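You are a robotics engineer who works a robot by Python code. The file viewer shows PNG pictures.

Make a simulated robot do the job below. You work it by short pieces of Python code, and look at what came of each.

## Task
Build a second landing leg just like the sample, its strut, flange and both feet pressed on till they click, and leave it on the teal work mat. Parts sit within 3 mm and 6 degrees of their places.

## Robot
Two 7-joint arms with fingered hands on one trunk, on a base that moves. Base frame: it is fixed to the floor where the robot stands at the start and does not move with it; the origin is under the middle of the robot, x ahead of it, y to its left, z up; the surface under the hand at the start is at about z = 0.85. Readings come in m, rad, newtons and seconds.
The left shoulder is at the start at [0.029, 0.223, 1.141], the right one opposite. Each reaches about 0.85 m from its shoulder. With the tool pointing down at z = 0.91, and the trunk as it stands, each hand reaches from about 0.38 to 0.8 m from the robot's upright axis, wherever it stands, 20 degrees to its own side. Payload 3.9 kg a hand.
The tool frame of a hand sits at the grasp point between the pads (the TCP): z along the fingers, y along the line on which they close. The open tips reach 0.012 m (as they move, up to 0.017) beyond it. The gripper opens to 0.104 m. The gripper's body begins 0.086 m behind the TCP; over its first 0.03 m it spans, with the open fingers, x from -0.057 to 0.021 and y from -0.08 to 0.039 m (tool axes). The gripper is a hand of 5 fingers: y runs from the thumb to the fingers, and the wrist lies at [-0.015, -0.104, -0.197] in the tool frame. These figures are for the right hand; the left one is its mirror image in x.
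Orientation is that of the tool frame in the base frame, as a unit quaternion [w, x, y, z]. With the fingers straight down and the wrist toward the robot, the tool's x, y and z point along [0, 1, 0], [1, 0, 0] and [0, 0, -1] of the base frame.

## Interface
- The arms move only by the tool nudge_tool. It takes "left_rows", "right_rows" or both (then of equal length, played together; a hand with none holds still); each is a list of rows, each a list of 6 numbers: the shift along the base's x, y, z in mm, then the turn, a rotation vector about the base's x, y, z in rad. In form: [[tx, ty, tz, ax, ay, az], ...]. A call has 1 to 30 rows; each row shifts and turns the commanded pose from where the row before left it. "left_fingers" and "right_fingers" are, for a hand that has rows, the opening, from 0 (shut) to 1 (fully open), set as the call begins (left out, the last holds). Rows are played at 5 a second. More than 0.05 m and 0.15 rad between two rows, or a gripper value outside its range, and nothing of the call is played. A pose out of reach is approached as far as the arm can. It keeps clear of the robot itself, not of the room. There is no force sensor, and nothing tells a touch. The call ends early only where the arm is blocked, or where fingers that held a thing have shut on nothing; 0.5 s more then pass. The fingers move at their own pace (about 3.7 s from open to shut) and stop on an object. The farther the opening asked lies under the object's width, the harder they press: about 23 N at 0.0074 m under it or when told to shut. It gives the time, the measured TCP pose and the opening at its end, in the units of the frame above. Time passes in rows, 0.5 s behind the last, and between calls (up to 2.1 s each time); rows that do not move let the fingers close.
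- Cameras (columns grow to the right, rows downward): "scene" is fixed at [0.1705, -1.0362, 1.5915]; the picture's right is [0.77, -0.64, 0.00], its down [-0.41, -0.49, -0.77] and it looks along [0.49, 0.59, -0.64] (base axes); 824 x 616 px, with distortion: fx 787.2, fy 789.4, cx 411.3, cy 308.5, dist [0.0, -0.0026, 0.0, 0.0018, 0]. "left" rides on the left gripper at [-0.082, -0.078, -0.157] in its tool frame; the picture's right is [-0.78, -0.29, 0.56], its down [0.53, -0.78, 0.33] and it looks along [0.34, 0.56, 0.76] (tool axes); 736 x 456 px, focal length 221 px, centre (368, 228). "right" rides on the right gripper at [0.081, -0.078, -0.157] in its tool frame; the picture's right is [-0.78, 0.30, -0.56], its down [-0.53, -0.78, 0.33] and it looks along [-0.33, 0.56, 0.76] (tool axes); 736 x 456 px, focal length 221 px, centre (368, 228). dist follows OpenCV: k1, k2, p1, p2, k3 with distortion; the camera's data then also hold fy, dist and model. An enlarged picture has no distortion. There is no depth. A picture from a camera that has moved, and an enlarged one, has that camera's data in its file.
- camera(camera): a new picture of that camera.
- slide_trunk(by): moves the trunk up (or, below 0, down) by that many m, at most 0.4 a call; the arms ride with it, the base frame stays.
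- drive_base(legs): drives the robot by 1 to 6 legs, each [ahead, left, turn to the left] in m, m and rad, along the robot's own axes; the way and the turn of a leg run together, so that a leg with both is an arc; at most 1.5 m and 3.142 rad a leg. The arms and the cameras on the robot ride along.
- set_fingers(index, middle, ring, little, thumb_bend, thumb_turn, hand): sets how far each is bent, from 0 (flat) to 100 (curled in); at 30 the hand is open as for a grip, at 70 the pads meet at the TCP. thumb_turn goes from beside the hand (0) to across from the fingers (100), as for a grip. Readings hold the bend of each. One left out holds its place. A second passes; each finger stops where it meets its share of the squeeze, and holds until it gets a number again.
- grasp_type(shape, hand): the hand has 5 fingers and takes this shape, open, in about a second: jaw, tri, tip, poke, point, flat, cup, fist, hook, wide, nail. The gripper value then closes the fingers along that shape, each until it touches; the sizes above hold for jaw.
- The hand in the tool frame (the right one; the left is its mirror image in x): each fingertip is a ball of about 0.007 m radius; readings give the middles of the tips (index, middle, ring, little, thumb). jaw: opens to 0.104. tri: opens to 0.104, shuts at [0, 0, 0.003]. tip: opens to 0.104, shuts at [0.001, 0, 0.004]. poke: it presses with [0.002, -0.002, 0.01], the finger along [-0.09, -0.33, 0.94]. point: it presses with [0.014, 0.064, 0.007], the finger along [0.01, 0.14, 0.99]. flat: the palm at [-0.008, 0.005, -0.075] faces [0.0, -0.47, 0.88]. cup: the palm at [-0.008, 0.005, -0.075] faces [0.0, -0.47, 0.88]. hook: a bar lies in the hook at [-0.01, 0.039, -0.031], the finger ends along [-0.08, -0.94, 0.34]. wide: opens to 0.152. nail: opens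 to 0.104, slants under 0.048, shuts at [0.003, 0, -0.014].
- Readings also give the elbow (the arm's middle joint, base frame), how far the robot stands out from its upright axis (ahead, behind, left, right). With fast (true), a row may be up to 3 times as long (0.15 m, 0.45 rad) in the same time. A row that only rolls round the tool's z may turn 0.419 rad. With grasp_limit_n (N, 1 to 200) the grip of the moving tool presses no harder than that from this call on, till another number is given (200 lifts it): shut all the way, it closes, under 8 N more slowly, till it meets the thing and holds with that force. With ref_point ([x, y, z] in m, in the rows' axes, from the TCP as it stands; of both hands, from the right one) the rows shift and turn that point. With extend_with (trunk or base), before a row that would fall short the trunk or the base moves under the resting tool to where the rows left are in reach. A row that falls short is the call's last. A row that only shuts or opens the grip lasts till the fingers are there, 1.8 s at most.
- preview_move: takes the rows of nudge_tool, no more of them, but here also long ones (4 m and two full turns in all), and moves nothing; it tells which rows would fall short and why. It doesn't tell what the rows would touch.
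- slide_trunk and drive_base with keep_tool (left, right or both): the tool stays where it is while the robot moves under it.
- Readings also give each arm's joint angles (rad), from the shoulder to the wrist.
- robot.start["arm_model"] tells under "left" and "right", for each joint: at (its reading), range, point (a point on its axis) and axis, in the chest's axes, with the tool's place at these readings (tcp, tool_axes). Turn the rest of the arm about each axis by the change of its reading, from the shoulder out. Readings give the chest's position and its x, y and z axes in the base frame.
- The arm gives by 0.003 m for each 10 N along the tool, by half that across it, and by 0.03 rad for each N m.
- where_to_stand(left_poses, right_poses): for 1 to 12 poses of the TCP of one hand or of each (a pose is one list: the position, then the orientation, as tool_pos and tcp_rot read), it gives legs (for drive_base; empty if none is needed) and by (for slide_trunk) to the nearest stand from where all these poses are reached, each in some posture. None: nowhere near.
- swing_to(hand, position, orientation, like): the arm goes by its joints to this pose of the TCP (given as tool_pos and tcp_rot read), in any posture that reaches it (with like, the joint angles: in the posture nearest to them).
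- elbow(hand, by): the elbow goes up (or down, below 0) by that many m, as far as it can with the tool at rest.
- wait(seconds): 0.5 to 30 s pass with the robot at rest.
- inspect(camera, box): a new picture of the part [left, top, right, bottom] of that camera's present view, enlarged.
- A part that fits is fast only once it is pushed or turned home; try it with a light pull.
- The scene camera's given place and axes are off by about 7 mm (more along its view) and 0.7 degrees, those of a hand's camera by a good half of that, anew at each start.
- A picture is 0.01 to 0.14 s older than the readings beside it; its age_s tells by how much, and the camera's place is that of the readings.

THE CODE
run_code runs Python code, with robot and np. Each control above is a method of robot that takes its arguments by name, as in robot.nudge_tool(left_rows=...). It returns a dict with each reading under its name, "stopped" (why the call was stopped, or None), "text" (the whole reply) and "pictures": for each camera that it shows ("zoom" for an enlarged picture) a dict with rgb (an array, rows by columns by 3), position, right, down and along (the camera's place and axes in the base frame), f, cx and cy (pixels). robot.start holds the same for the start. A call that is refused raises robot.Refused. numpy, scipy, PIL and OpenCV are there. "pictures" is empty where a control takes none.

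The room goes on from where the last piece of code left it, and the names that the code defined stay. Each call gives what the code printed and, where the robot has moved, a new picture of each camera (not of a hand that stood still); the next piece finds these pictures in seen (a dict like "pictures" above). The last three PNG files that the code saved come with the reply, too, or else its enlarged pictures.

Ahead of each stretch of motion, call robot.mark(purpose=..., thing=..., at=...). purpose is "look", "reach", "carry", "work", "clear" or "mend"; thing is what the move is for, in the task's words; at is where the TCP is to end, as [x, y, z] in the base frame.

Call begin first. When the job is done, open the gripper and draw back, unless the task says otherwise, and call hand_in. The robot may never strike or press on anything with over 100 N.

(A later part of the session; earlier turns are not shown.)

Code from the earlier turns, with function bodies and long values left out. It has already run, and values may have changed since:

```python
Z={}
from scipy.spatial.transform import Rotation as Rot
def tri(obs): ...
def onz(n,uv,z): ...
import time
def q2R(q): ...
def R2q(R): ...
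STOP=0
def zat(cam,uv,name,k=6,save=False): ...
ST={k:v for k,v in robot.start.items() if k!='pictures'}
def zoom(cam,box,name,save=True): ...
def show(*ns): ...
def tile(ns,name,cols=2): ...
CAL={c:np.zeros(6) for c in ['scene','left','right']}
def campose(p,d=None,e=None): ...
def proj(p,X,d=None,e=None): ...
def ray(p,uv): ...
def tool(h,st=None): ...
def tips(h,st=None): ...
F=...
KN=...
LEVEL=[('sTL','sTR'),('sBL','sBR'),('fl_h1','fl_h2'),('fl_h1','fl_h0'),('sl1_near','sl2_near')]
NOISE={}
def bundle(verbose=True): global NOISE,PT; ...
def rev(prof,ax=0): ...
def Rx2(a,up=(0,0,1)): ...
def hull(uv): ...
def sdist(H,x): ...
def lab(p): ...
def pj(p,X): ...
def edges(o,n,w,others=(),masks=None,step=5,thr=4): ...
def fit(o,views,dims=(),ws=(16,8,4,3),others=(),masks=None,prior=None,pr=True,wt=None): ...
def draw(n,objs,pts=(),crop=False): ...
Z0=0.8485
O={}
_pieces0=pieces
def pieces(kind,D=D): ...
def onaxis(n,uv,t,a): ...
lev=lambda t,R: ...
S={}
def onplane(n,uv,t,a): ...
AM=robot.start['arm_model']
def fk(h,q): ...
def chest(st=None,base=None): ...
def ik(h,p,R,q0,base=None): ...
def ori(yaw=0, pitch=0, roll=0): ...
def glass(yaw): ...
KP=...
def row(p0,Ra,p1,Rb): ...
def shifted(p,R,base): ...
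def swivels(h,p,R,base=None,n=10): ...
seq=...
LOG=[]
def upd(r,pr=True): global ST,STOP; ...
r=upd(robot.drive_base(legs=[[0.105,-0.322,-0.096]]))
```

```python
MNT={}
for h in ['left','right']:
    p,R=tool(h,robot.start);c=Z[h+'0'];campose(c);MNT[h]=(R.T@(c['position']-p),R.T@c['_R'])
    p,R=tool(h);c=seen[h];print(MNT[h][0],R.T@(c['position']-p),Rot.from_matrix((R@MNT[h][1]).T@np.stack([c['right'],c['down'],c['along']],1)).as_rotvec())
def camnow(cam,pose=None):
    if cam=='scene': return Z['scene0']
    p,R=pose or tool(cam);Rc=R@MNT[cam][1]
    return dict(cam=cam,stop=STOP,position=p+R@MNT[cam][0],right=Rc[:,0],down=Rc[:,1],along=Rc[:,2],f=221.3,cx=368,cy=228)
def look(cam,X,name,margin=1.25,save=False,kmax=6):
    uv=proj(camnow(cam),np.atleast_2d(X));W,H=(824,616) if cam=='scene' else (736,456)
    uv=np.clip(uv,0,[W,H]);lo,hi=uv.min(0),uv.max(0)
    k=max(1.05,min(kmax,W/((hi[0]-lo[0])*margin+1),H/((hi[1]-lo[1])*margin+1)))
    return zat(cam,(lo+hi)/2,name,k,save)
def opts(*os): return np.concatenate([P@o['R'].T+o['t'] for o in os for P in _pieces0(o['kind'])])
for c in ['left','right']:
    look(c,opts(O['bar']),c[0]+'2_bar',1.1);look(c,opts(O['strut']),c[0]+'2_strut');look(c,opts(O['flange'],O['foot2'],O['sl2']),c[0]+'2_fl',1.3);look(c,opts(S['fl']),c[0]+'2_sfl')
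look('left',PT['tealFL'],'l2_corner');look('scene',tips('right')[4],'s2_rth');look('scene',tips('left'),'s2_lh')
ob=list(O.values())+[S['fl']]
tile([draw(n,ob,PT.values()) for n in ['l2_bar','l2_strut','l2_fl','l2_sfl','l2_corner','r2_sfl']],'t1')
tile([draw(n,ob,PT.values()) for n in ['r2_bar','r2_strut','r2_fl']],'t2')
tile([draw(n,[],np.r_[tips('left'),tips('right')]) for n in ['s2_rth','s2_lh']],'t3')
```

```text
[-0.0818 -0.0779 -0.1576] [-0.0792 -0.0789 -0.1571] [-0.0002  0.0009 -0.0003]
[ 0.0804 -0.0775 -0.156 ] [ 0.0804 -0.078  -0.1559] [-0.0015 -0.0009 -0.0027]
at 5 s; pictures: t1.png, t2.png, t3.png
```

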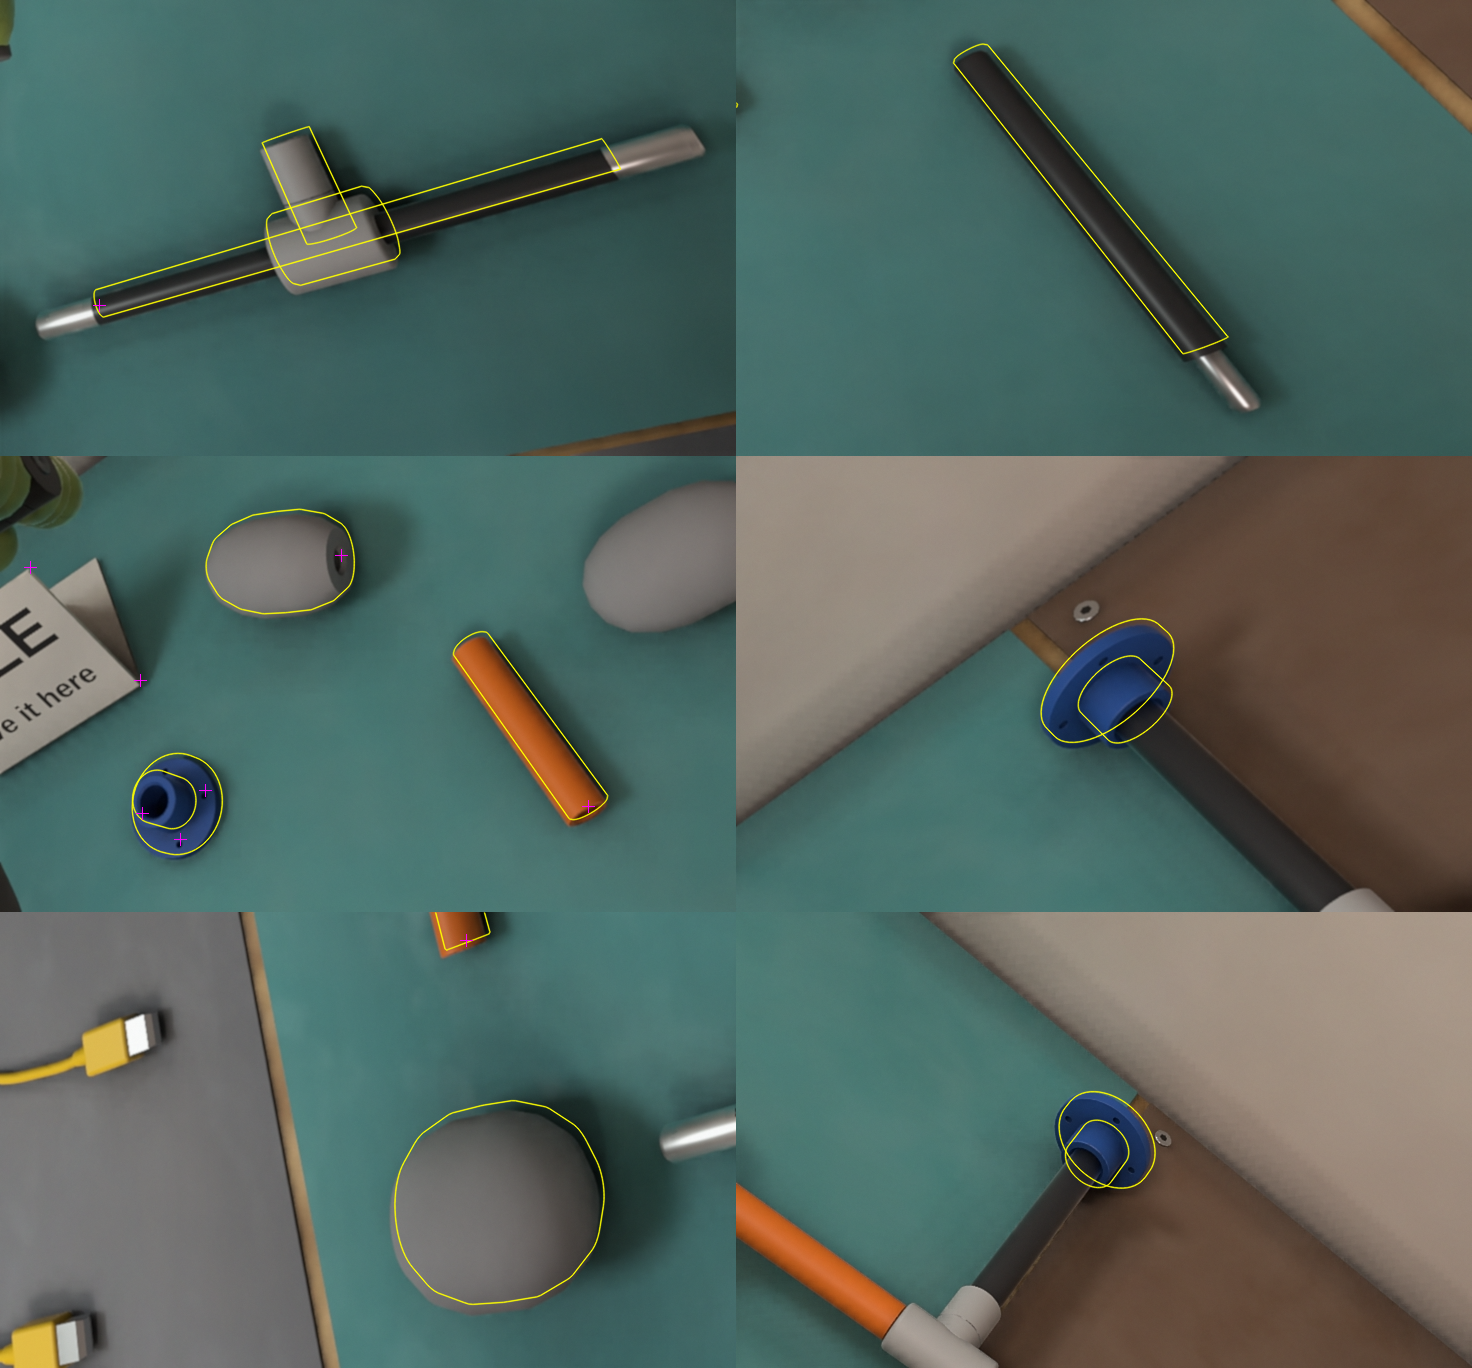

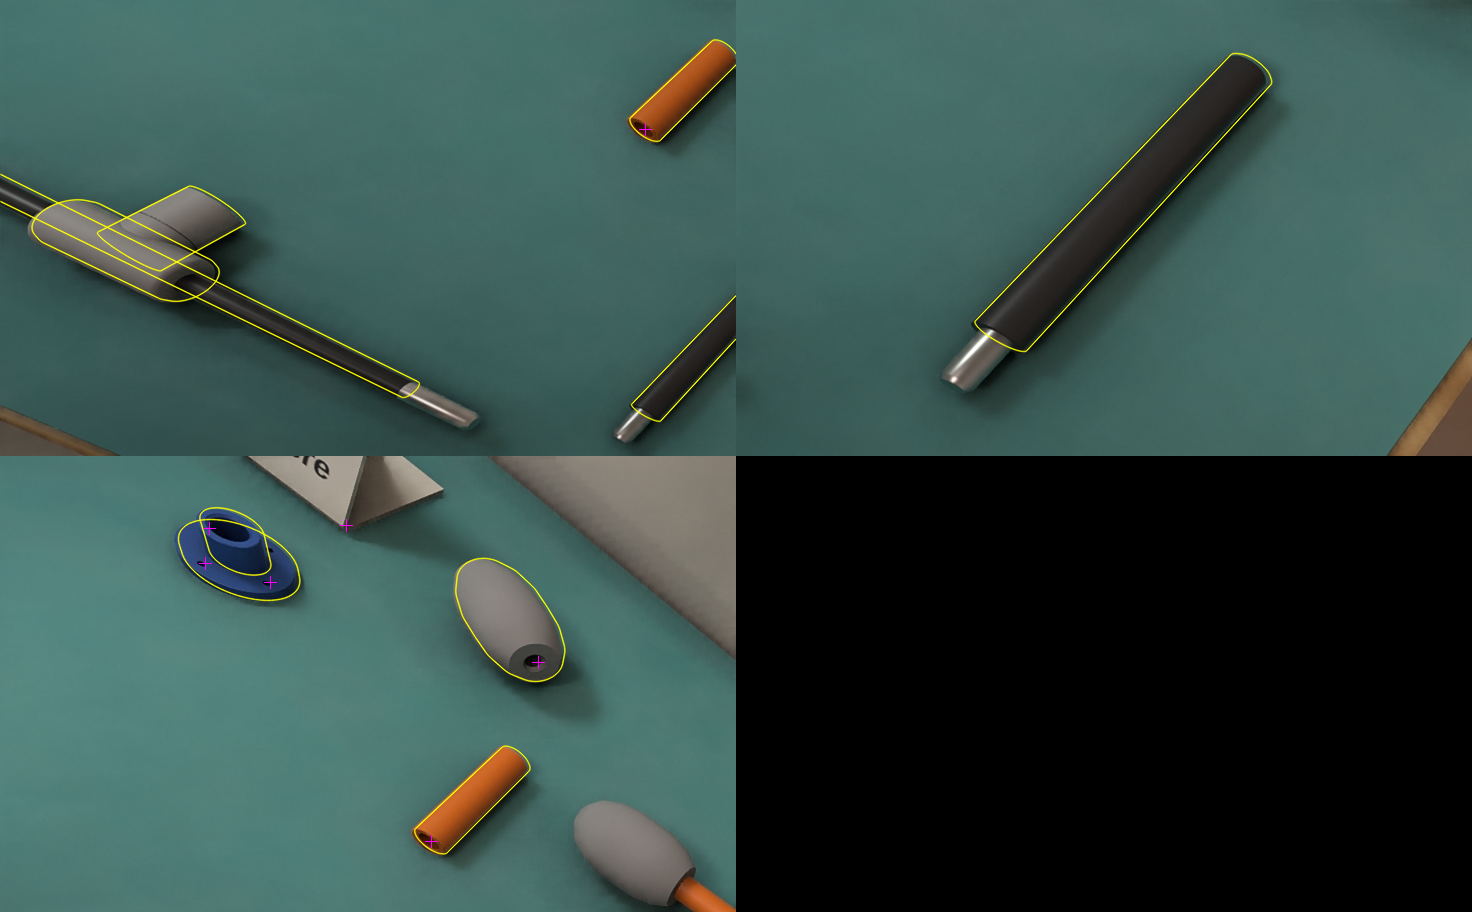

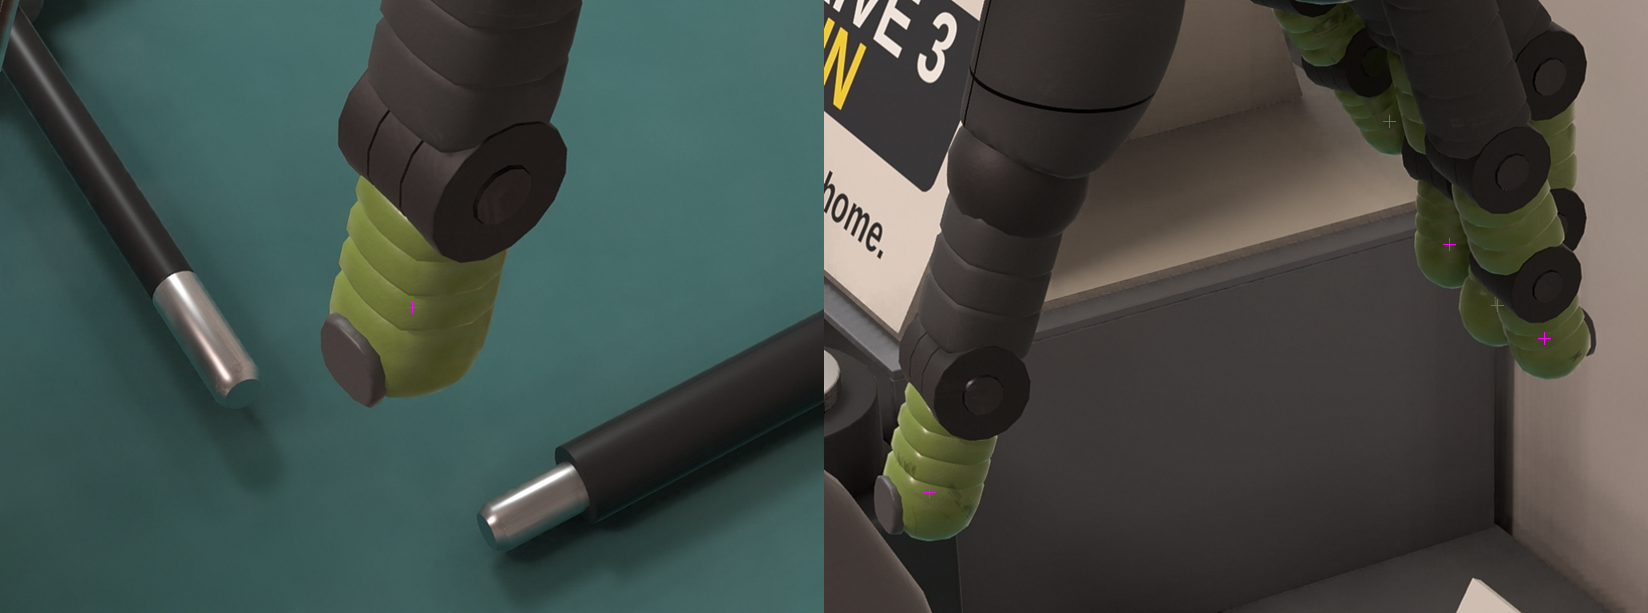

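```python
V={};FAC={}
for c in CAL:
    V['cal',c]=CAL[c].copy()
FAC['pcal','scene']=([('cal','scene')],lambda x:x/[.005,.005,.008,.012,.012,.012],0)
for c in ['left','right']: FAC['pcal',c]=([('cal',c)],lambda x:x/[.003,.003,.004,.007,.007,.007],0)
V['z0',]=np.array([0.849])
OBJ={}
def camvars(p):
    k=[('cal',p['cam'])]
    if p['cam']!='scene':
        n=('n',p['cam'],p['stop']);k.append(n)
        if n not in V: V[n]=np.zeros(6);FAC['p',n]=([n],lambda x:x/[.0006,.0006,.0006,.0013,.0013,.0013],0)
    return k
def opose(name,x):
    t0,Ra=OBJ[name]['0'];return t0+x[:3],Ra@Rot.from_rotvec(x[3:]).as_matrix()
def addobj(name,o,prior=None,st=0.02,sr=0.3):
    o=dict(kind=o['kind'],t=np.array(o['t']),R=np.array(o['R']),E={},name=name);o['0']=(o['t'].copy(),o['R'].copy());OBJ[name]=o;V['o',name]=np.zeros(6)
    for k in [k for k in FAC if k[0] in('e','po') and k[1]==name]: del FAC[k]
    sg=np.array([st]*3+[sr if o['kind']=='bar' else 1e-3,sr,sr])
    FAC['p','o',name]=([('o',name)],lambda x:x/sg,0)
    if prior: FAC['po',name]=([('o',name),('z0',)],lambda x,z:np.array(prior(*opose(name,x),z[0])),0)
    return o
def sync():
    global Z0
    for k,v in V.items():
        if k[0]=='cal':CAL[k[1]]=v.copy()
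        if k[0]=='n':NOISE[k[1:]]=v.copy()
        if k[0]=='o':OBJ[k[1]]['t'],OBJ[k[1]]['R']=opose(k[1],v)
        if k[0]=='x':PT[k[1]]=v.copy()
    Z0=V['z0',][0]
MASK={}
def addedges(name,n,w,others=()):
    o=OBJ[name];p=Z[n];E=edges(o,n,w,[OBJ[q] for q in others],{n:MASK.get(n,[])+MASK.get((n,name),[])});o['E'][n]=E;N=sum(len(e) for e in E)
    if N<6: FAC.pop(('e',name,n),None);return
    Ps=pieces(o['kind']);sg=0.45*np.sqrt(max(N,10)/10)*max(1,w/6)
    def f(x,*c):
        t,R=opose(name,x);return np.concatenate([sdist(hull(proj(p,P@R.T+t,sum(c))),e) for P,e in zip(Ps,E) if len(e)])/sg
    FAC['e',name,n]=([('o',name)]+camvars(p),f,max(0.8,w/3)/sg)
def addpt(k,n,uv,sg=0.8):
    p=Z[n]
    if ('x',k) not in V: V['x',k]=PT[k].copy()
    FAC['x',k,n]=([('x',k)]+camvars(p),lambda x,*c:(proj(p,x,sum(c))[0]-uv)/sg,2.5)
def addknown(n,uv,X,s=0.0009):
    p=Z[n];sg=s*p['f']/np.linalg.norm(X-p['position'])
    FAC['k',n,tuple(uv)]=([('cal',p['cam'])],lambda c:(proj(p,X,c)[0]-uv)/sg,2.5)
def solve(it=4,only=None):
    global COV,IDX
    keys=[k for k in V if only is None or k in only];IDX={};n=0
    for k in keys: IDX[k]=np.arange(n,n+len(V[k]));n+=len(V[k])
    for _ in range(it):
        H=np.eye(n)*1e-6;g=np.zeros(n);cost=0
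        for ks,f,rob in FAC.values():
            if not any(k in IDX for k in ks): continue
            a=[V[k] for k in ks];r=np.atleast_1d(f(*a));J=[];ix=[]
            for i,k in enumerate(ks):
                if k not in IDX: continue
                if k[0]=='n' and i>0 and ks[i-1] in IDX and ks[i-1][0]=='cal': J+=J[-6:]
                else:
                    for j in range(len(a[i])):
                        b=list(a);b[i]=a[i].copy();b[i][j]+=2e-6;J.append((np.atleast_1d(f(*b))-r)/2e-6)
                ix+=list(IDX[k])
            J=np.array(J).T;w=1/(1+(r/rob)**2) if rob else np.ones(len(r))
            H[np.ix_(ix,ix)]+=J.T@(J*w[:,None]);g[ix]+=J.T@(w*r);cost+=np.sum(w*r*r)
        dx=-np.linalg.solve(H,g)
        for k in keys: V[k]=V[k]+dx[IDX[k]]
    COV=np.linalg.inv(H);sync();return cost
def sd(k): return np.sqrt(np.diag(COV)[IDX[k]])
def rep(*names):
    for k in names:
        o=OBJ[k];print(k,'t',o['t'],'ax',o['R'][:,0],o['R'][:,1] if o['kind']=='bar' else '','sd',(sd(('o',k))*1000).round(1) if ('o',k) in IDX else '')
def lying(r): return lambda t,R,z:[(t[2]-z-r)/0.0002,R[2,0]/0.002]
addobj('bar',O['bar'],lying(.012));addobj('strut',O['strut'],lying(.008))
for k in ['sl1','sl2']: addobj(k,O[k],lying(.009))
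for k in ['foot1','foot2']: addobj(k,O[k],lambda t,R,z:[(t[2]+R[2,0]*.031-z-.025)/0.0006,R[2,0]/0.03])
addobj('flange',O['flange'],lambda t,R,z:[(t[2]-z)/.0002,R[0,0]/.002,R[1,0]/.002]);addobj('sfl',S['fl'])
for k,v in F.items():
    if k in('barA_j',): continue
    for n,uv in v: addpt(k,n,np.array(uv))
for n,uv,X in KN: addknown(n,uv,X)
addknown('s2_lh',(1546-824,342),tips('left')[0]);addknown('s2_lh',(1496-824,310),tips('left')[1]);addknown('s2_lh',(933-824,495),tips('left')[4]);addknown('s2_rth',(410,320),tips('right')[4])
FAC['plane',]=([('x','tealFL'),('z0',)],lambda x,z:(x[2]-z)/0.0003,0)
for a,b in LEVEL: FAC['lev',a,b]=([('x',a),('x',b)],lambda x,y:(x[2]-y[2])/0.0003,0)
PT['screwBR']=onz('s_sflange',(793,304),.849)
for n,uv in [('s_sflange',(793,304)),('l2_sfl',(1086-736,610-456)),('r2_sfl',(1163-736,1138-912))]: addpt('screwBR',n,np.array(uv))
MASK['r_bar']=[(600,0,736,230)]
old={'bar':['s_bar1','s_bar2','l_bar','r_bar'],'sl1':['s_foot1','l_foot1','r_foot1'],'foot1':['s_foot1','l_foot1','r_foot1'],'sl2':['s_sl2','l_fl','r_fl'],'strut':['s_strut','r_bar'],'flange':['s_fl','l_sign','r_fl'],'foot2':['s_fl','l_fl','r_fl'],'sfl':['s_sflange']}
new={'bar':['l2_bar','r2_bar'],'strut':['l2_strut','r2_strut'],'flange':['l2_fl','r2_fl'],'foot2':['l2_fl','r2_fl'],'sl2':['l2_fl','r2_fl'],'sfl':['l2_sfl','r2_sfl'],'foot1':['l2_corner']}
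for k in old:
    for n in old[k]: addedges(k,n,3)
t0=time.time()
for w in (12,6,3):
    for k in new:
        for n in new[k]: addedges(k,n,w)
    print(solve(),time.time()-t0)
for k in V:
    if k[0] in('cal','n','z0'): print(k,V[k],sd(k))
rep(*OBJ)
```

```text
312.4314471472508 0.6925375461578369
325.7017451231911 1.143193006515503
280.59024372222655 1.6079013347625732
('cal', 'scene') [ 0.0001  0.0038  0.0013  0.0065 -0.0148 -0.0211] [0.0008 0.0006 0.0007 0.0006 0.0009 0.0008]
('cal', 'left') [ 0.0032 -0.0012  0.0003  0.0053 -0.0052 -0.0001] [0.0005 0.0004 0.0007 0.0012 0.0013 0.0013]
('cal', 'right') [-0.0014 -0.0028 -0.0053 -0.0026 -0.0023 -0.0022] [0.0005 0.0005 0.0006 0.0013 0.0012 0.0012]
('z0',) [0.8488] [0.0005]
('n', 'right', 0) [-0.0005 -0.0002  0.0004 -0.0003 -0.0018 -0.0007] [0.0005 0.0004 0.0005 0.0009 0.001  0.001 ]
('n', 'left', 0) [-0.0002  0.0011 -0.0005 -0.      0.0007  0.0005] [0.0004 0.0004 0.0005 0.001  0.001  0.0009]
('n', 'left', 2) [ 0.0007 -0.0012  0.0006  0.0002 -0.0004 -0.0005] [0.0004 0.0004 0.0005 0.001  0.001  0.0009]
('n', 'right', 2) [-0.     -0.     -0.0005  0.0003  0.0011  0.0006] [0.0005 0.0005 0.0005 0.0009 0.001  0.001 ]
bar t [ 0.4381 -0.3633  0.861 ] ax [-0.0984 -0.9951  0.0005] [ 0.9936 -0.0983 -0.0563] sd [0.4 0.5 0.5 4.2 1.3 1.1]
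strut t [ 0.4644 -0.5574  0.8568] ax [ 0.9972 -0.0743  0.0001]  sd [0.5 0.5 0.5 1.  1.4 1.4]
sl1 t [ 0.5704 -0.175   0.8576] ax [ 0.9952 -0.0975 -0.0004]  sd [0.5 0.5 0.5 1.  1.6 2. ]
sl2 t [ 0.6728 -0.4605  0.8576] ax [ 1.      0.0067 -0.0005]  sd [0.4 0.5 0.5 1.  1.4 1.5]
foot1 t [ 0.4619 -0.1271  0.8723] ax [-0.1697 -0.9854  0.0095]  sd [0.5 0.5 0.5 1.  3.6 2.7]
foot2 t [ 0.7845 -0.4359  0.8732] ax [ 0.5592  0.829  -0.0052]  sd [0.5 0.6 0.5 1.  3.8 3.6]
flange t [ 0.74   -0.294   0.8492] ax [ 0.0004 -0.0002  1.    ]  sd [0.4 0.6 0.5 1.  1.8 1.8]
sfl t [ 0.8449 -0.7122  0.8731] ax [-0.9937  0.1115  0.0099]  sd [0.6 0.6 0.6 1.  3.3 3.2]
at 5 s; pictures: none, as the robot has not moved
```

```python
from scipy.interpolate import PchipInterpolator
CMD={h:tool(h) for h in ['left','right']}
def path(h,wps,v=0.03,w=0.1):
    p0,Ra=CMD[h];P=np.array([p0]+[np.array(p,float) for p,_ in wps]);Q=np.array([np.zeros(3)]+[Rot.from_matrix(R@Ra.T).as_rotvec() for _,R in wps])
    d=np.maximum(np.hypot(np.linalg.norm(np.diff(P,axis=0),axis=1)/v,np.linalg.norm(np.diff(Q,axis=0),axis=1)/w),1e-3);u=np.r_[0,np.cumsum(d)]
    f=PchipInterpolator(u/u[-1],np.c_[P,Q])
    return (lambda s:(f(s)[:3],Rot.from_rotvec(f(s)[3:]).as_matrix()@Ra)),u[-1]
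def law(n,a=0.3):
    t=(np.arange(n)+.5)/n;v=np.sin(np.pi/2*np.minimum(1,np.minimum(t,1-t)/a));return np.cumsum(v)/v.sum()
def plan(n=None,v=0.03,w=0.1,**W):
    Fs={h:path(h,x,v,w) for h,x in W.items()};n=n or int(np.clip(np.ceil(max(u for _,u in Fs.values())*1.05),2,30));rows={}
    for h,(f,u) in Fs.items():
        p,R=CMD[h];rr=[]
        for s in law(n):
            p1,R1=f(min(s,1));rr.append([float(x) for x in row(p,R,p1,R1)]);p,R=p1,R1
        rows[h+'_rows']=rr
    return rows
def state(*hs):
    for h in hs or ['left','right']:
        p,R=tool(h);print(h,'p',p,'err mm',((p-CMD[h][0])*1000).round(1),'rot mrad',(Rot.from_matrix(R@CMD[h][1].T).as_rotvec()*1000).round(0),'w',ST[h+'_gripper_width'],'bend',ST[h+'_bend'],'elb',ST[h+'_elbow'],'q',ST[h+'_joint angles'])
def move(n=None,v=0.03,w=0.1,lf=None,rf=None,dry=False,check=True,kw={},**W):
    rows=plan(n,v,w,**W)
    if dry or check:
        t=robot.preview_move(**rows)['text']
        if dry or 'every row is in reach' not in t:
            print('PREVIEW',len(list(rows.values())[0]),t)
            if dry: return
            raise RuntimeError('not in reach')
    a=dict(kw)
    if lf is not None:a['left_fingers']=lf
    if rf is not None:a['right_fingers']=rf
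    r=upd(robot.nudge_tool(**rows,**a))
    for h,x in W.items(): CMD[h]=(np.array(x[-1][0],float),x[-1][1])
    state(*W)
    if r.get('stopped'): print(r['text'][:400]);raise RuntimeError('stopped')
    return r
UP=np.array([0,0,1.])
def yawof(v): return np.degrees(np.arctan2(v[1],v[0]))
s=OBJ['strut'];b=OBJ['bar']
gR=ori(yawof(s['R'][:,0])+90);gp=s['t']+s['R'][:,0]*0.040
tR=ori(yawof(b['R'][:,1]),26);tp=b['t']+[-0.012,0,0.06]
robot.mark(purpose='reach',thing='strut (right hand) and tee of the cross bar (left hand)',at=list(gp+UP*0.045))
upd(robot.grasp_type(shape='tri',hand='right'));upd(robot.grasp_type(shape='tri',hand='left'))
print(ST['right_fingertips'],ST['right_bend'])
move(right=[(gp+[-.02,-.02,.14],ori(70)),(gp+UP*0.045,gR)],left=[(tp,tR)],rf=0.30,lf=0.23)
print(ST['right_fingertips'],ST['left_fingertips'],ST['chest position'])
```

```text
[[0.0078, 0.0579, 0.0032], [-0.009, 0.0589, 0.0041], [-0.0251, -0.0065, -0.0545], [-0.0355, -0.0086, -0.0619], [0.0007, -0.0599, 0.0025]] [31.0, 30.0, 95.0, 96.0, 30.0, 97.0]
right p [ 0.5017 -0.5585  0.9024] err mm [-2.6  1.9  0.6] rot mrad [0. 0. 2.] w 0.0314 bend [58.0, 58.0, 95.0, 96.0, 57.0, 100.0] elb [0.2349, -0.7721, 1.0375] q [0.689, 0.719, -0.63, 1.649, 1.497, -1.484, -1.012]
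left p [ 0.426  -0.3606  0.9216] err mm [-0.1  2.7  0.6] rot mrad [-1. -0.  2.] w 0.0239 bend [61.0, 61.0, 95.0, 96.0, 61.0, 100.0] elb [0.3905, -0.0604, 1.0368] q [0.962, 0.281, -1.782, 2.267, -0.23, -2.011, 1.679]
[[0.0088, 0.0215, 0.0043], [-0.0082, 0.0223, 0.0035], [-0.0251, -0.0065, -0.0545], [-0.0355, -0.0086, -0.0619], [0.0002, -0.0238, 0.0032]] [[-0.0094, 0.0188, 0.0034], [0.0082, 0.018, 0.0041], [0.0247, -0.0072, -0.0545], [0.036, -0.009, -0.0619], [-0.0002, -0.0205, 0.0038]] [0.0644, -0.3271, 1.2245]
at 13 s; pictures: scene, right, left
```

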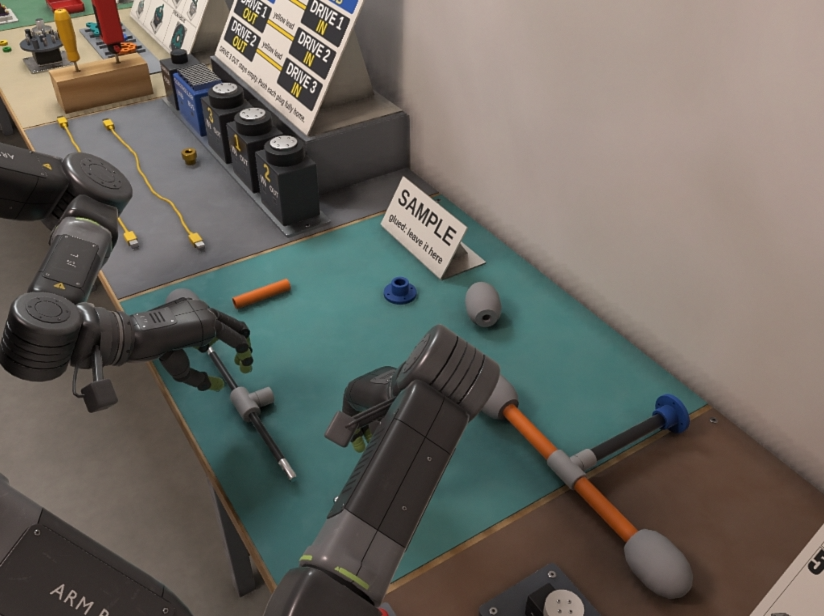

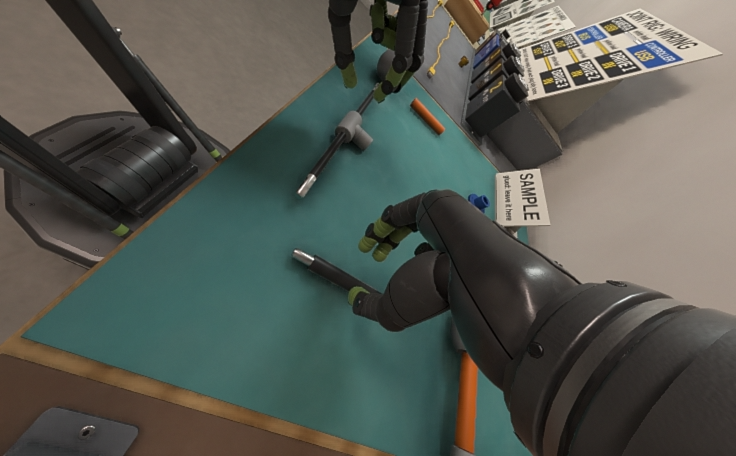

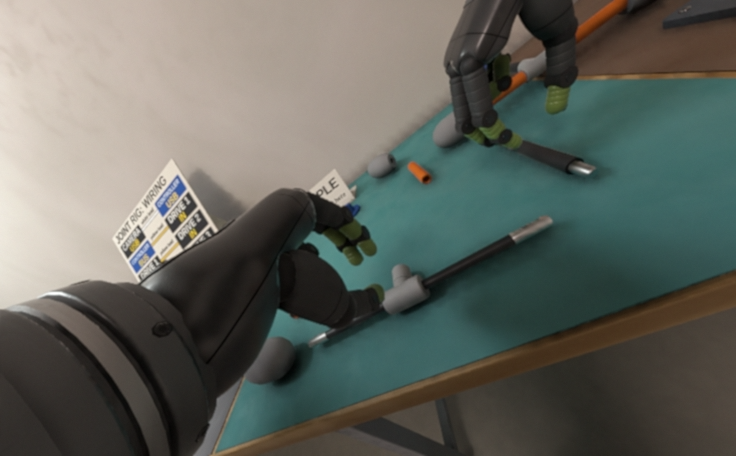

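```python
for h in ['left','right']:
    V['m',h]=np.zeros(6);FAC['pm',h]=([('m',h)],lambda x:x/.003,0)
GP={}
def toolfrom(p,n,m):
    o,Rc=campose(p,n+m);R=Rc@MNT[p['cam']][1].T;return o-R@MNT[p['cam']][0],R
def link():
    for p in list(Z.values()):
        if p['cam']=='scene' or (p['cam'],p['stop']) in GP or 'st' not in p: continue
        h=p['cam'];GP[h,p['stop']]=p;pt,Rt=tool(h,p['st'])
        def f(n,m,p=p,pt=pt,Rt=Rt):
            t,R=toolfrom(p,n,m);return np.r_[(t-pt)/.0007,Rot.from_matrix(R@Rt.T).as_rotvec()/.0016]
        FAC['tcp',h,p['stop']]=([camvars(p)[1],('m',h)],f,0)
def true(h,stop=None):
    stop=STOP if stop is None else stop;return toolfrom(GP[h,stop],V['n',h,stop],V['m',h])
def ttips(h,stop=None):
    stop=STOP if stop is None else stop;t,R=true(h,stop);return t+np.array(GP[h,stop]['st'][h+'_fingertips'])@R.T
def addtip(n,uv,h,i,s=0.0006):
    p=Z[n];g=GP[h,p['stop']];loc=np.array(p['st'][h+'_fingertips'][i]);sg=s*p['f']/np.linalg.norm(tips(h,p['st'])[i]-p['position']);uv=np.array(uv)
    if p['cam']==h:
        def f(m,c):
            t,R=toolfrom(p,np.zeros(6),m);return (proj(p,t+R@loc,c)[0]-uv)/sg
        FAC['k',n,h,i]=([('m',h),('cal',h)],f,2.5)
    else:
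        def f(nn,m,*c):
            t,R=toolfrom(g,nn,m);return (proj(p,t+R@loc,sum(c))[0]-uv)/sg
        FAC['k',n,h,i]=([('n',h,p['stop']),('m',h)]+camvars(p),f,2.5)
B=OBJ
for c in ['left','right']:
    look(c,opts(B['bar']),c[0]+'5_bar',1.1);look(c,opts(B['strut']),c[0]+'5_strut',1.1);look(c,tips(c)[[0,1,4]],c[0]+'5_own');look(c,tips({'left':'right','right':'left'}[c])[[0,1,4]],c[0]+'5_oth',1.6)
look('left',opts(B['foot2'],B['sl2']),'l5_fl');look('right',opts(B['sl1']),'r5_sl1');look('right',[PT[k] for k in ['sTL','sTR','sBL','sBR','fl_h1']],'r5_sign');look('scene',tips('left')[[0,1,4]],'s5_lh')
print(Z['l5_bar']['position'],Z['l5_fl']['position'],seen['left']['position'])
link()
for k in [k for k in FAC if k[0]=='k']: del FAC[k]
for (n,uv,X),(h,i) in zip(KN,[('right',4),('left',4),('left',0),('right',2),('right',2),('right',1),('right',0),('left',2),('left',1),('left',0)]): addtip(n,uv,h,i,0.0008)
addtip('s2_lh',(722,342),'left',0);addtip('s2_lh',(672,310),'left',1);addtip('s2_lh',(109,495),'left',4);addtip('s2_rth',(410,320),'right',4)
print(solve())
tp_=np.r_[ttips('left'),ttips('right')];ob=list(B.values())
tile([draw(n,ob,list(tp_)+list(PT.values())) for n in ['l5_bar','l5_strut','r5_bar','r5_strut','l5_fl','r5_sign']],'t1')
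tile([draw(n,[],tp_) for n in ['l5_own','r5_own','l5_oth','r5_oth']],'t2')
tile([draw(n,[],tp_) for n in ['s5_lh']],'t3',1)
```

```text
[ 0.2789 -0.4284  1.0289] [ 0.2789 -0.4284  1.0289] [ 0.2789 -0.4284  1.0289]
296.5005466336166
at 13 s; pictures: t1.png, t2.png, t3.png
```

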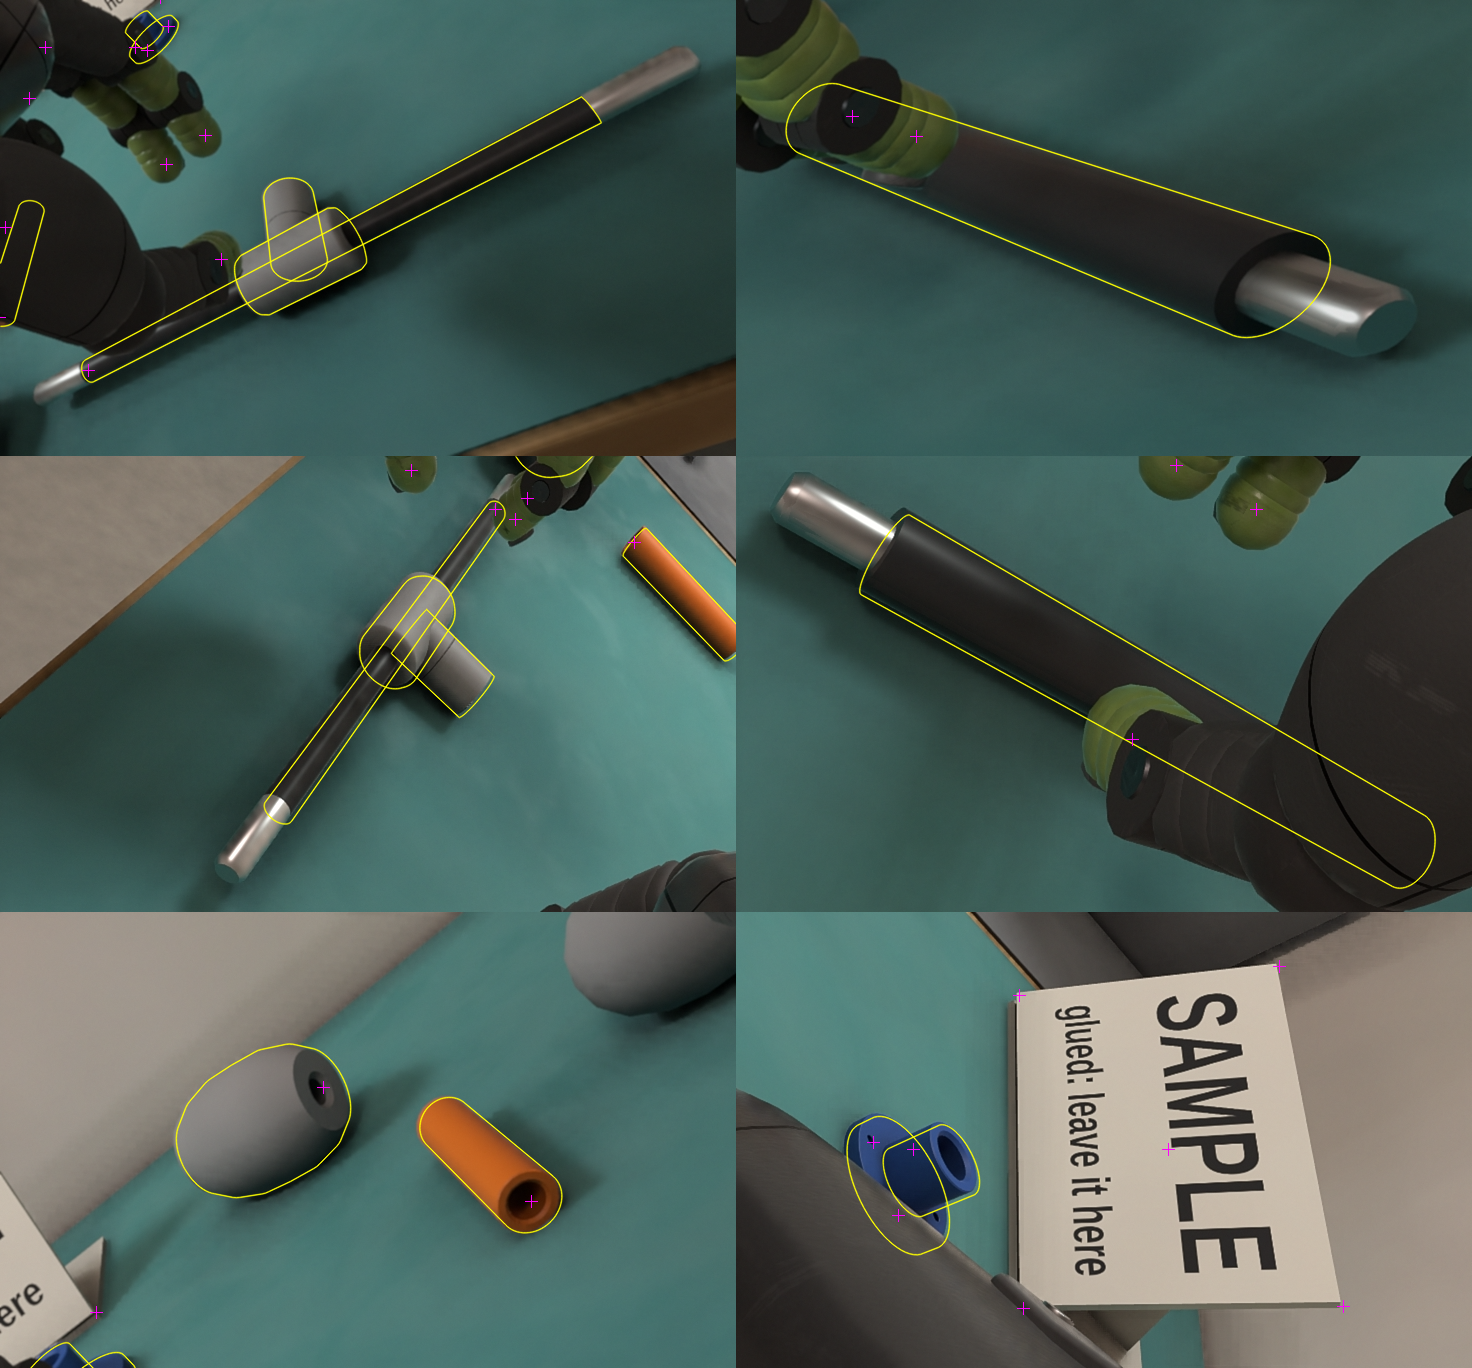

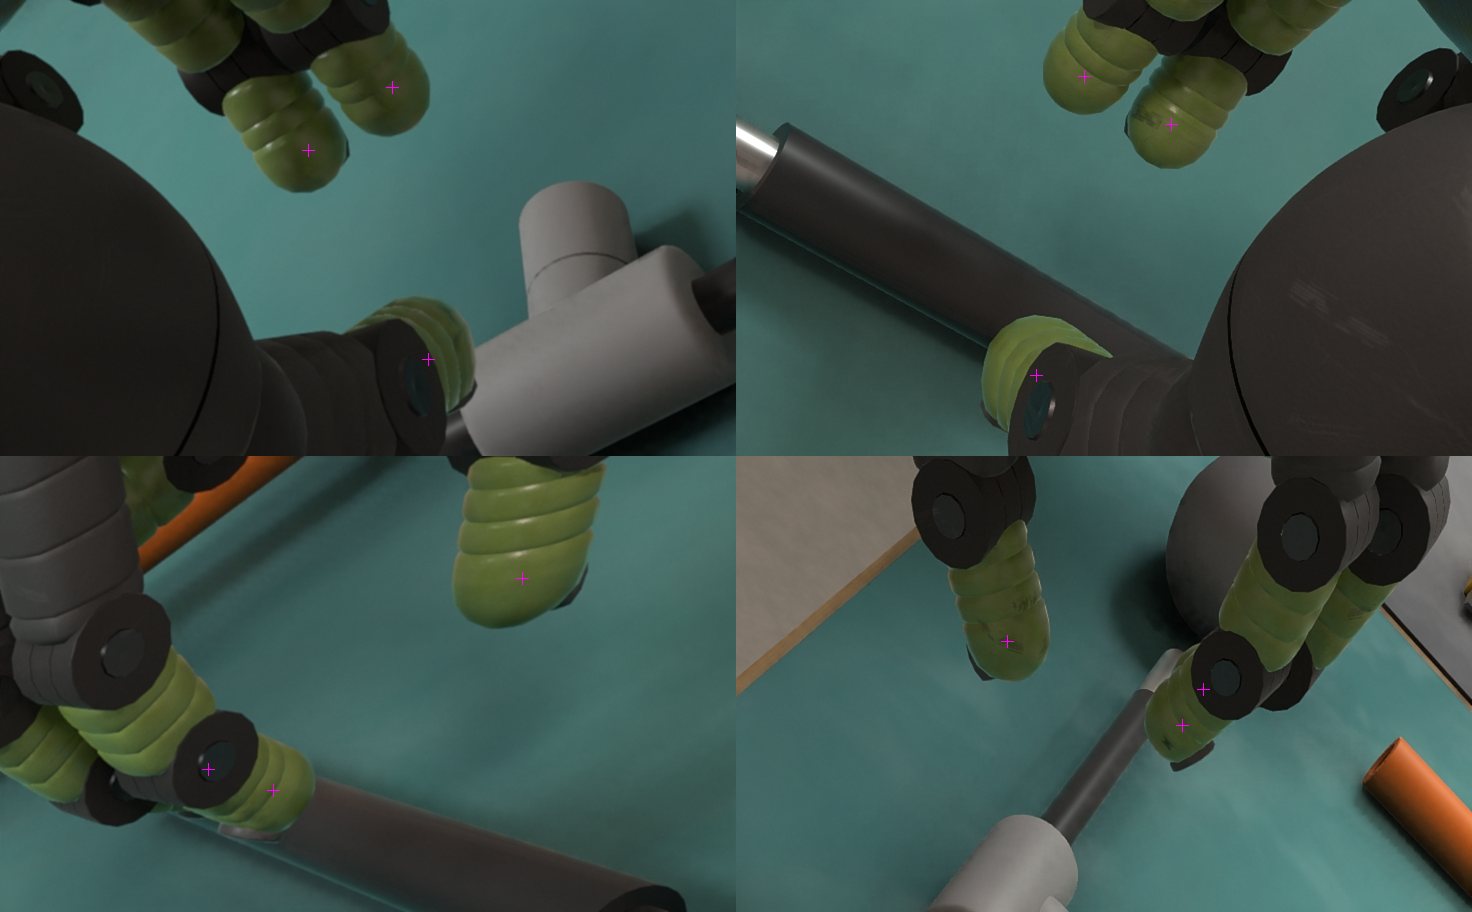

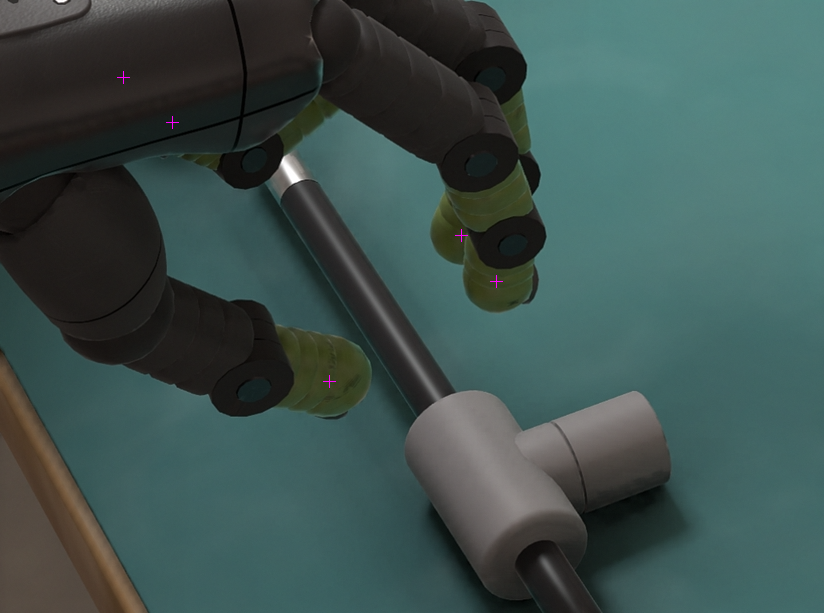

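```python
addtip('l5_own',(388,92),'left',0);addtip('l5_own',(301,150),'left',1);addtip('r5_own',(1085-736,73),'right',0);addtip('r5_own',(1172-736,126),'right',1)
addtip('s5_lh',(497,279),'left',0);addtip('s5_lh',(463,232),'left',1);addtip('r5_oth',(1179-736,729-456),'left',0);addtip('l5_oth',(265,786-456),'right',0)
for k,uv in [('sTL',(1276-736,963.5-912)),('sBL',(1016-736,991.5-912)),('sTR',(1341-736,1301.5-912))]: addpt(k,'r5_sign',np.array(uv))
MASK['l5_bar']=[(0,0,245,365)];MASK['l5_strut']=[(0,0,235,200)];MASK['r5_bar']=[(480,0,640,95)];MASK['r5_strut']=[(335,215,736,456)]
new={'bar':['l5_bar','r5_bar'],'strut':['l5_strut','r5_strut'],'foot2':['l5_fl'],'sl2':['l5_fl'],'sl1':['r5_sl1']}
def refine(new,ws=(10,5,3),others={},only=None):
    for w in ws:
        for k in new:
            for n in new[k]: addedges(k,n,w,others.get(k,()))
        c=solve(3,only)
    for k in new:
        for n in new[k]:
            if ('e',k,n) in FAC:
                ks,f,rob=FAC['e',k,n];r=f(*[V[x] for x in ks])/rob;print(k,n,len(r),'med px',np.median(abs(r)).round(2),end=' | ')
    print('cost',round(c))
refine(new)
for k in V:
    if k[0] in('cal','n','z0','m'): print(k,V[k],sd(k))
rep(*OBJ)
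def verr(*hs):
    for h in hs or ['left','right']:
        t,R=true(h);print(h,'true',t,'-cmd',((t-CMD[h][0])*1000).round(1),(Rot.from_matrix(R@CMD[h][1].T).as_rotvec()*1000).round(1))
verr()
t,R=true('left')
for uv,x in [((984,679),0),((1012,680),0),((1049,645),0),((950,567),-.008),((1173,769),-.009),((1213,746),-.009),((1146,730),-.009)]:
    print(R.T@(onplane('r5_oth',(uv[0]-736,uv[1]-456),t+R[:,0]*x,R[:,0])-t))
```

```text
bar l5_bar 183 med px 0.21 | bar r5_bar 164 med px 0.5 | strut l5_strut 159 med px 0.44 | strut r5_strut 119 med px 0.16 | foot2 l5_fl 68 med px 0.18 | sl2 l5_fl 83 med px 0.17 | sl1 r5_sl1 125 med px 0.18 | cost 365
('cal', 'scene') [-0.0005  0.0045  0.0002  0.007  -0.0143 -0.0206] [0.0008 0.0006 0.0005 0.0005 0.0008 0.0007]
('cal', 'left') [ 0.0038 -0.0013 -0.0006  0.0055 -0.004   0.0004] [0.0005 0.0005 0.0005 0.001  0.001  0.0011]
('cal', 'right') [-0.0008 -0.0017 -0.0059 -0.002  -0.0024 -0.0012] [0.0005 0.0005 0.0005 0.001  0.0009 0.0011]
('z0',) [0.8497] [0.0004]
('n', 'right', 0) [-0.0005 -0.0006  0.0002 -0.0012 -0.0014 -0.001 ] [0.0004 0.0004 0.0004 0.0008 0.0008 0.0008]
('n', 'left', 0) [-0.0007  0.0009 -0.0008  0.      0.0001  0.0007] [0.0004 0.0004 0.0004 0.0008 0.0008 0.0008]
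('n', 'left', 2) [ 0.0007 -0.0012  0.0002  0.0002 -0.0015 -0.0003] [0.0004 0.0004 0.0004 0.0008 0.0008 0.0008]
('n', 'right', 2) [ 0.      0.0001 -0.0003 -0.0001  0.0011  0.0006] [0.0004 0.0004 0.0004 0.0008 0.0008 0.0008]
('m', 'left') [ 0.0002 -0.0008  0.0001 -0.0005  0.0005 -0.0005] [0.0005 0.0005 0.0005 0.0011 0.0011 0.0011]
('m', 'right') [ 0.0004  0.0008 -0.0002  0.0017  0.0002  0.0014] [0.0005 0.0005 0.0005 0.0011 0.0011 0.0011]
('n', 'left', 5) [ 0.0001  0.0002  0.0005 -0.0001  0.0014 -0.0006] [0.0004 0.0004 0.0004 0.0008 0.0009 0.0009]
('n', 'right', 5) [ 0.0004  0.0004 -0.      0.0015  0.0003  0.0006] [0.0004 0.0004 0.0004 0.0009 0.0009 0.0008]
bar t [ 0.4373 -0.364   0.8619] ax [-0.0993 -0.9951  0.001 ] [ 0.9935 -0.0992 -0.0566] sd [0.3 0.3 0.4 3.7 1.1 1.1]
strut t [ 0.4634 -0.5581  0.8577] ax [ 0.9972 -0.0745 -0.0004]  sd [0.3 0.3 0.4 1.  1.  1.2]
sl1 t [ 0.5698 -0.1757  0.8584] ax [ 0.9952 -0.0981 -0.0008]  sd [0.4 0.4 0.4 1.  1.4 2. ]
sl2 t [ 0.6719 -0.4613  0.8585] ax [ 1.      0.0064 -0.0006]  sd [0.3 0.4 0.4 1.  1.2 1.4]
foot1 t [ 0.4614 -0.1278  0.8731] ax [-0.1704 -0.9853  0.0097]  sd [0.4 0.3 0.4 1.  3.6 2.7]
foot2 t [ 0.7836 -0.4367  0.874 ] ax [ 0.561   0.8278 -0.0047]  sd [0.4 0.5 0.4 1.  3.4 3.4]
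flange t [ 0.7391 -0.2949  0.8501] ax [ 0.0005 -0.0002  1.    ]  sd [0.4 0.4 0.4 1.  1.8 1.8]
sfl t [ 0.8437 -0.713   0.8739] ax [-0.9936  0.1122  0.0091]  sd [0.5 0.5 0.4 1.  3.3 3.2]
left true [ 0.4262 -0.3608  0.9215] -cmd [0.1 2.5 0.5] [ 0.1 -1.   1.5]
right true [ 0.502  -0.559   0.9022] -cmd [-2.3  1.4  0.4] [-0.5 -0.9  1.8]
[ 0.     -0.0248  0.0124]
[-0.     -0.0189  0.0108]
[-0.     -0.0121  0.0023]
[-0.008  -0.0302 -0.0086]
[-0.009   0.0188  0.0123]
[-0.009   0.0256  0.0057]
[-0.009  0.012  0.007]
at 13 s; pictures: none, as the robot has not moved
```

```python
def resync(*hs):
    for h in hs or ['left','right']: CMD[h]=true(h)
resync()
s=B['strut'];b=B['bar']
gR=ori(yawof(s['R'][:,0])+90);gp=s['t']+s['R'][:,0]*0.040;gp[2]=Z0+0.0128
fw=b['R'][:,1]*[1,1,0];fw/=np.linalg.norm(fw)
tR=ori(yawof(fw),26);tp=b['t']-fw*0.0213+UP*0.0003-tR@np.array(ST['left_fingertips'][4])
robot.mark(purpose='reach',thing='strut (right hand) and tee of the cross bar (left hand)',at=list(gp))
move(right=[(gp,gR)],left=[(tp,tR)],n=6)
def grip(h,val,lim=None,rows=1):
    kw={} if lim is None else dict(grasp_limit_n=lim)
    upd(robot.nudge_tool(**{h+'_rows':[[0]*6]*rows,h+'_fingers':val},**kw));state(h);print(ST[h+'_fingertips'])
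grip('right',0.0)
for c in ['left','right']:
    look(c,opts(B['strut']),c[0]+'7_strut',1.1)
    look(c,b['t']+np.array([[.05,0,0],[-.03,0,0],[0,.03,.03],[0,-.06,0]]),c[0]+'7_tee',1.1)
link();solve(2);tp_=np.r_[ttips('left'),ttips('right')]
tile([draw(n,[b,s],tp_) for n in ['l7_strut','r7_strut','l7_tee','r7_tee']],'t1')
```

```text
right p [ 0.5041 -0.5603  0.8643] err mm [0.8 0.8 1.8] rot mrad [0. 0. 2.] w 0.0314 bend [58.0, 58.0, 95.0, 96.0, 57.0, 100.0] elb [0.2273, -0.7687, 1.0273] q [0.642, 0.7, -0.648, 1.583, 1.466, -1.431, -1.091]
left p [ 0.4309 -0.3625  0.8751] err mm [-1.9  0.9  0.5] rot mrad [-1. -0.  3.] w 0.0239 bend [61.0, 61.0, 95.0, 96.0, 61.0, 100.0] elb [0.3733, -0.0527, 1.0193] q [0.897, 0.3, -1.836, 2.147, -0.305, -1.895, 1.735]
right p [ 0.504  -0.5612  0.8638] err mm [ 0.7 -0.1  1.3] rot mrad [0. 0. 2.] w 0.0068 bend [67.0, 68.0, 99.0, 100.0, 65.0, 100.0] elb [0.2273, -0.7687, 1.0273] q [0.642, 0.7, -0.648, 1.585, 1.468, -1.431, -1.091]
[[0.0098, 0.0102, 0.005], [-0.0089, 0.0108, 0.0042], [-0.0248, -0.0072, -0.0611], [-0.0361, -0.0073, -0.067], [-0.0006, -0.0138, 0.0036]]
at 16 s; pictures: scene, right, left, t1.png
```

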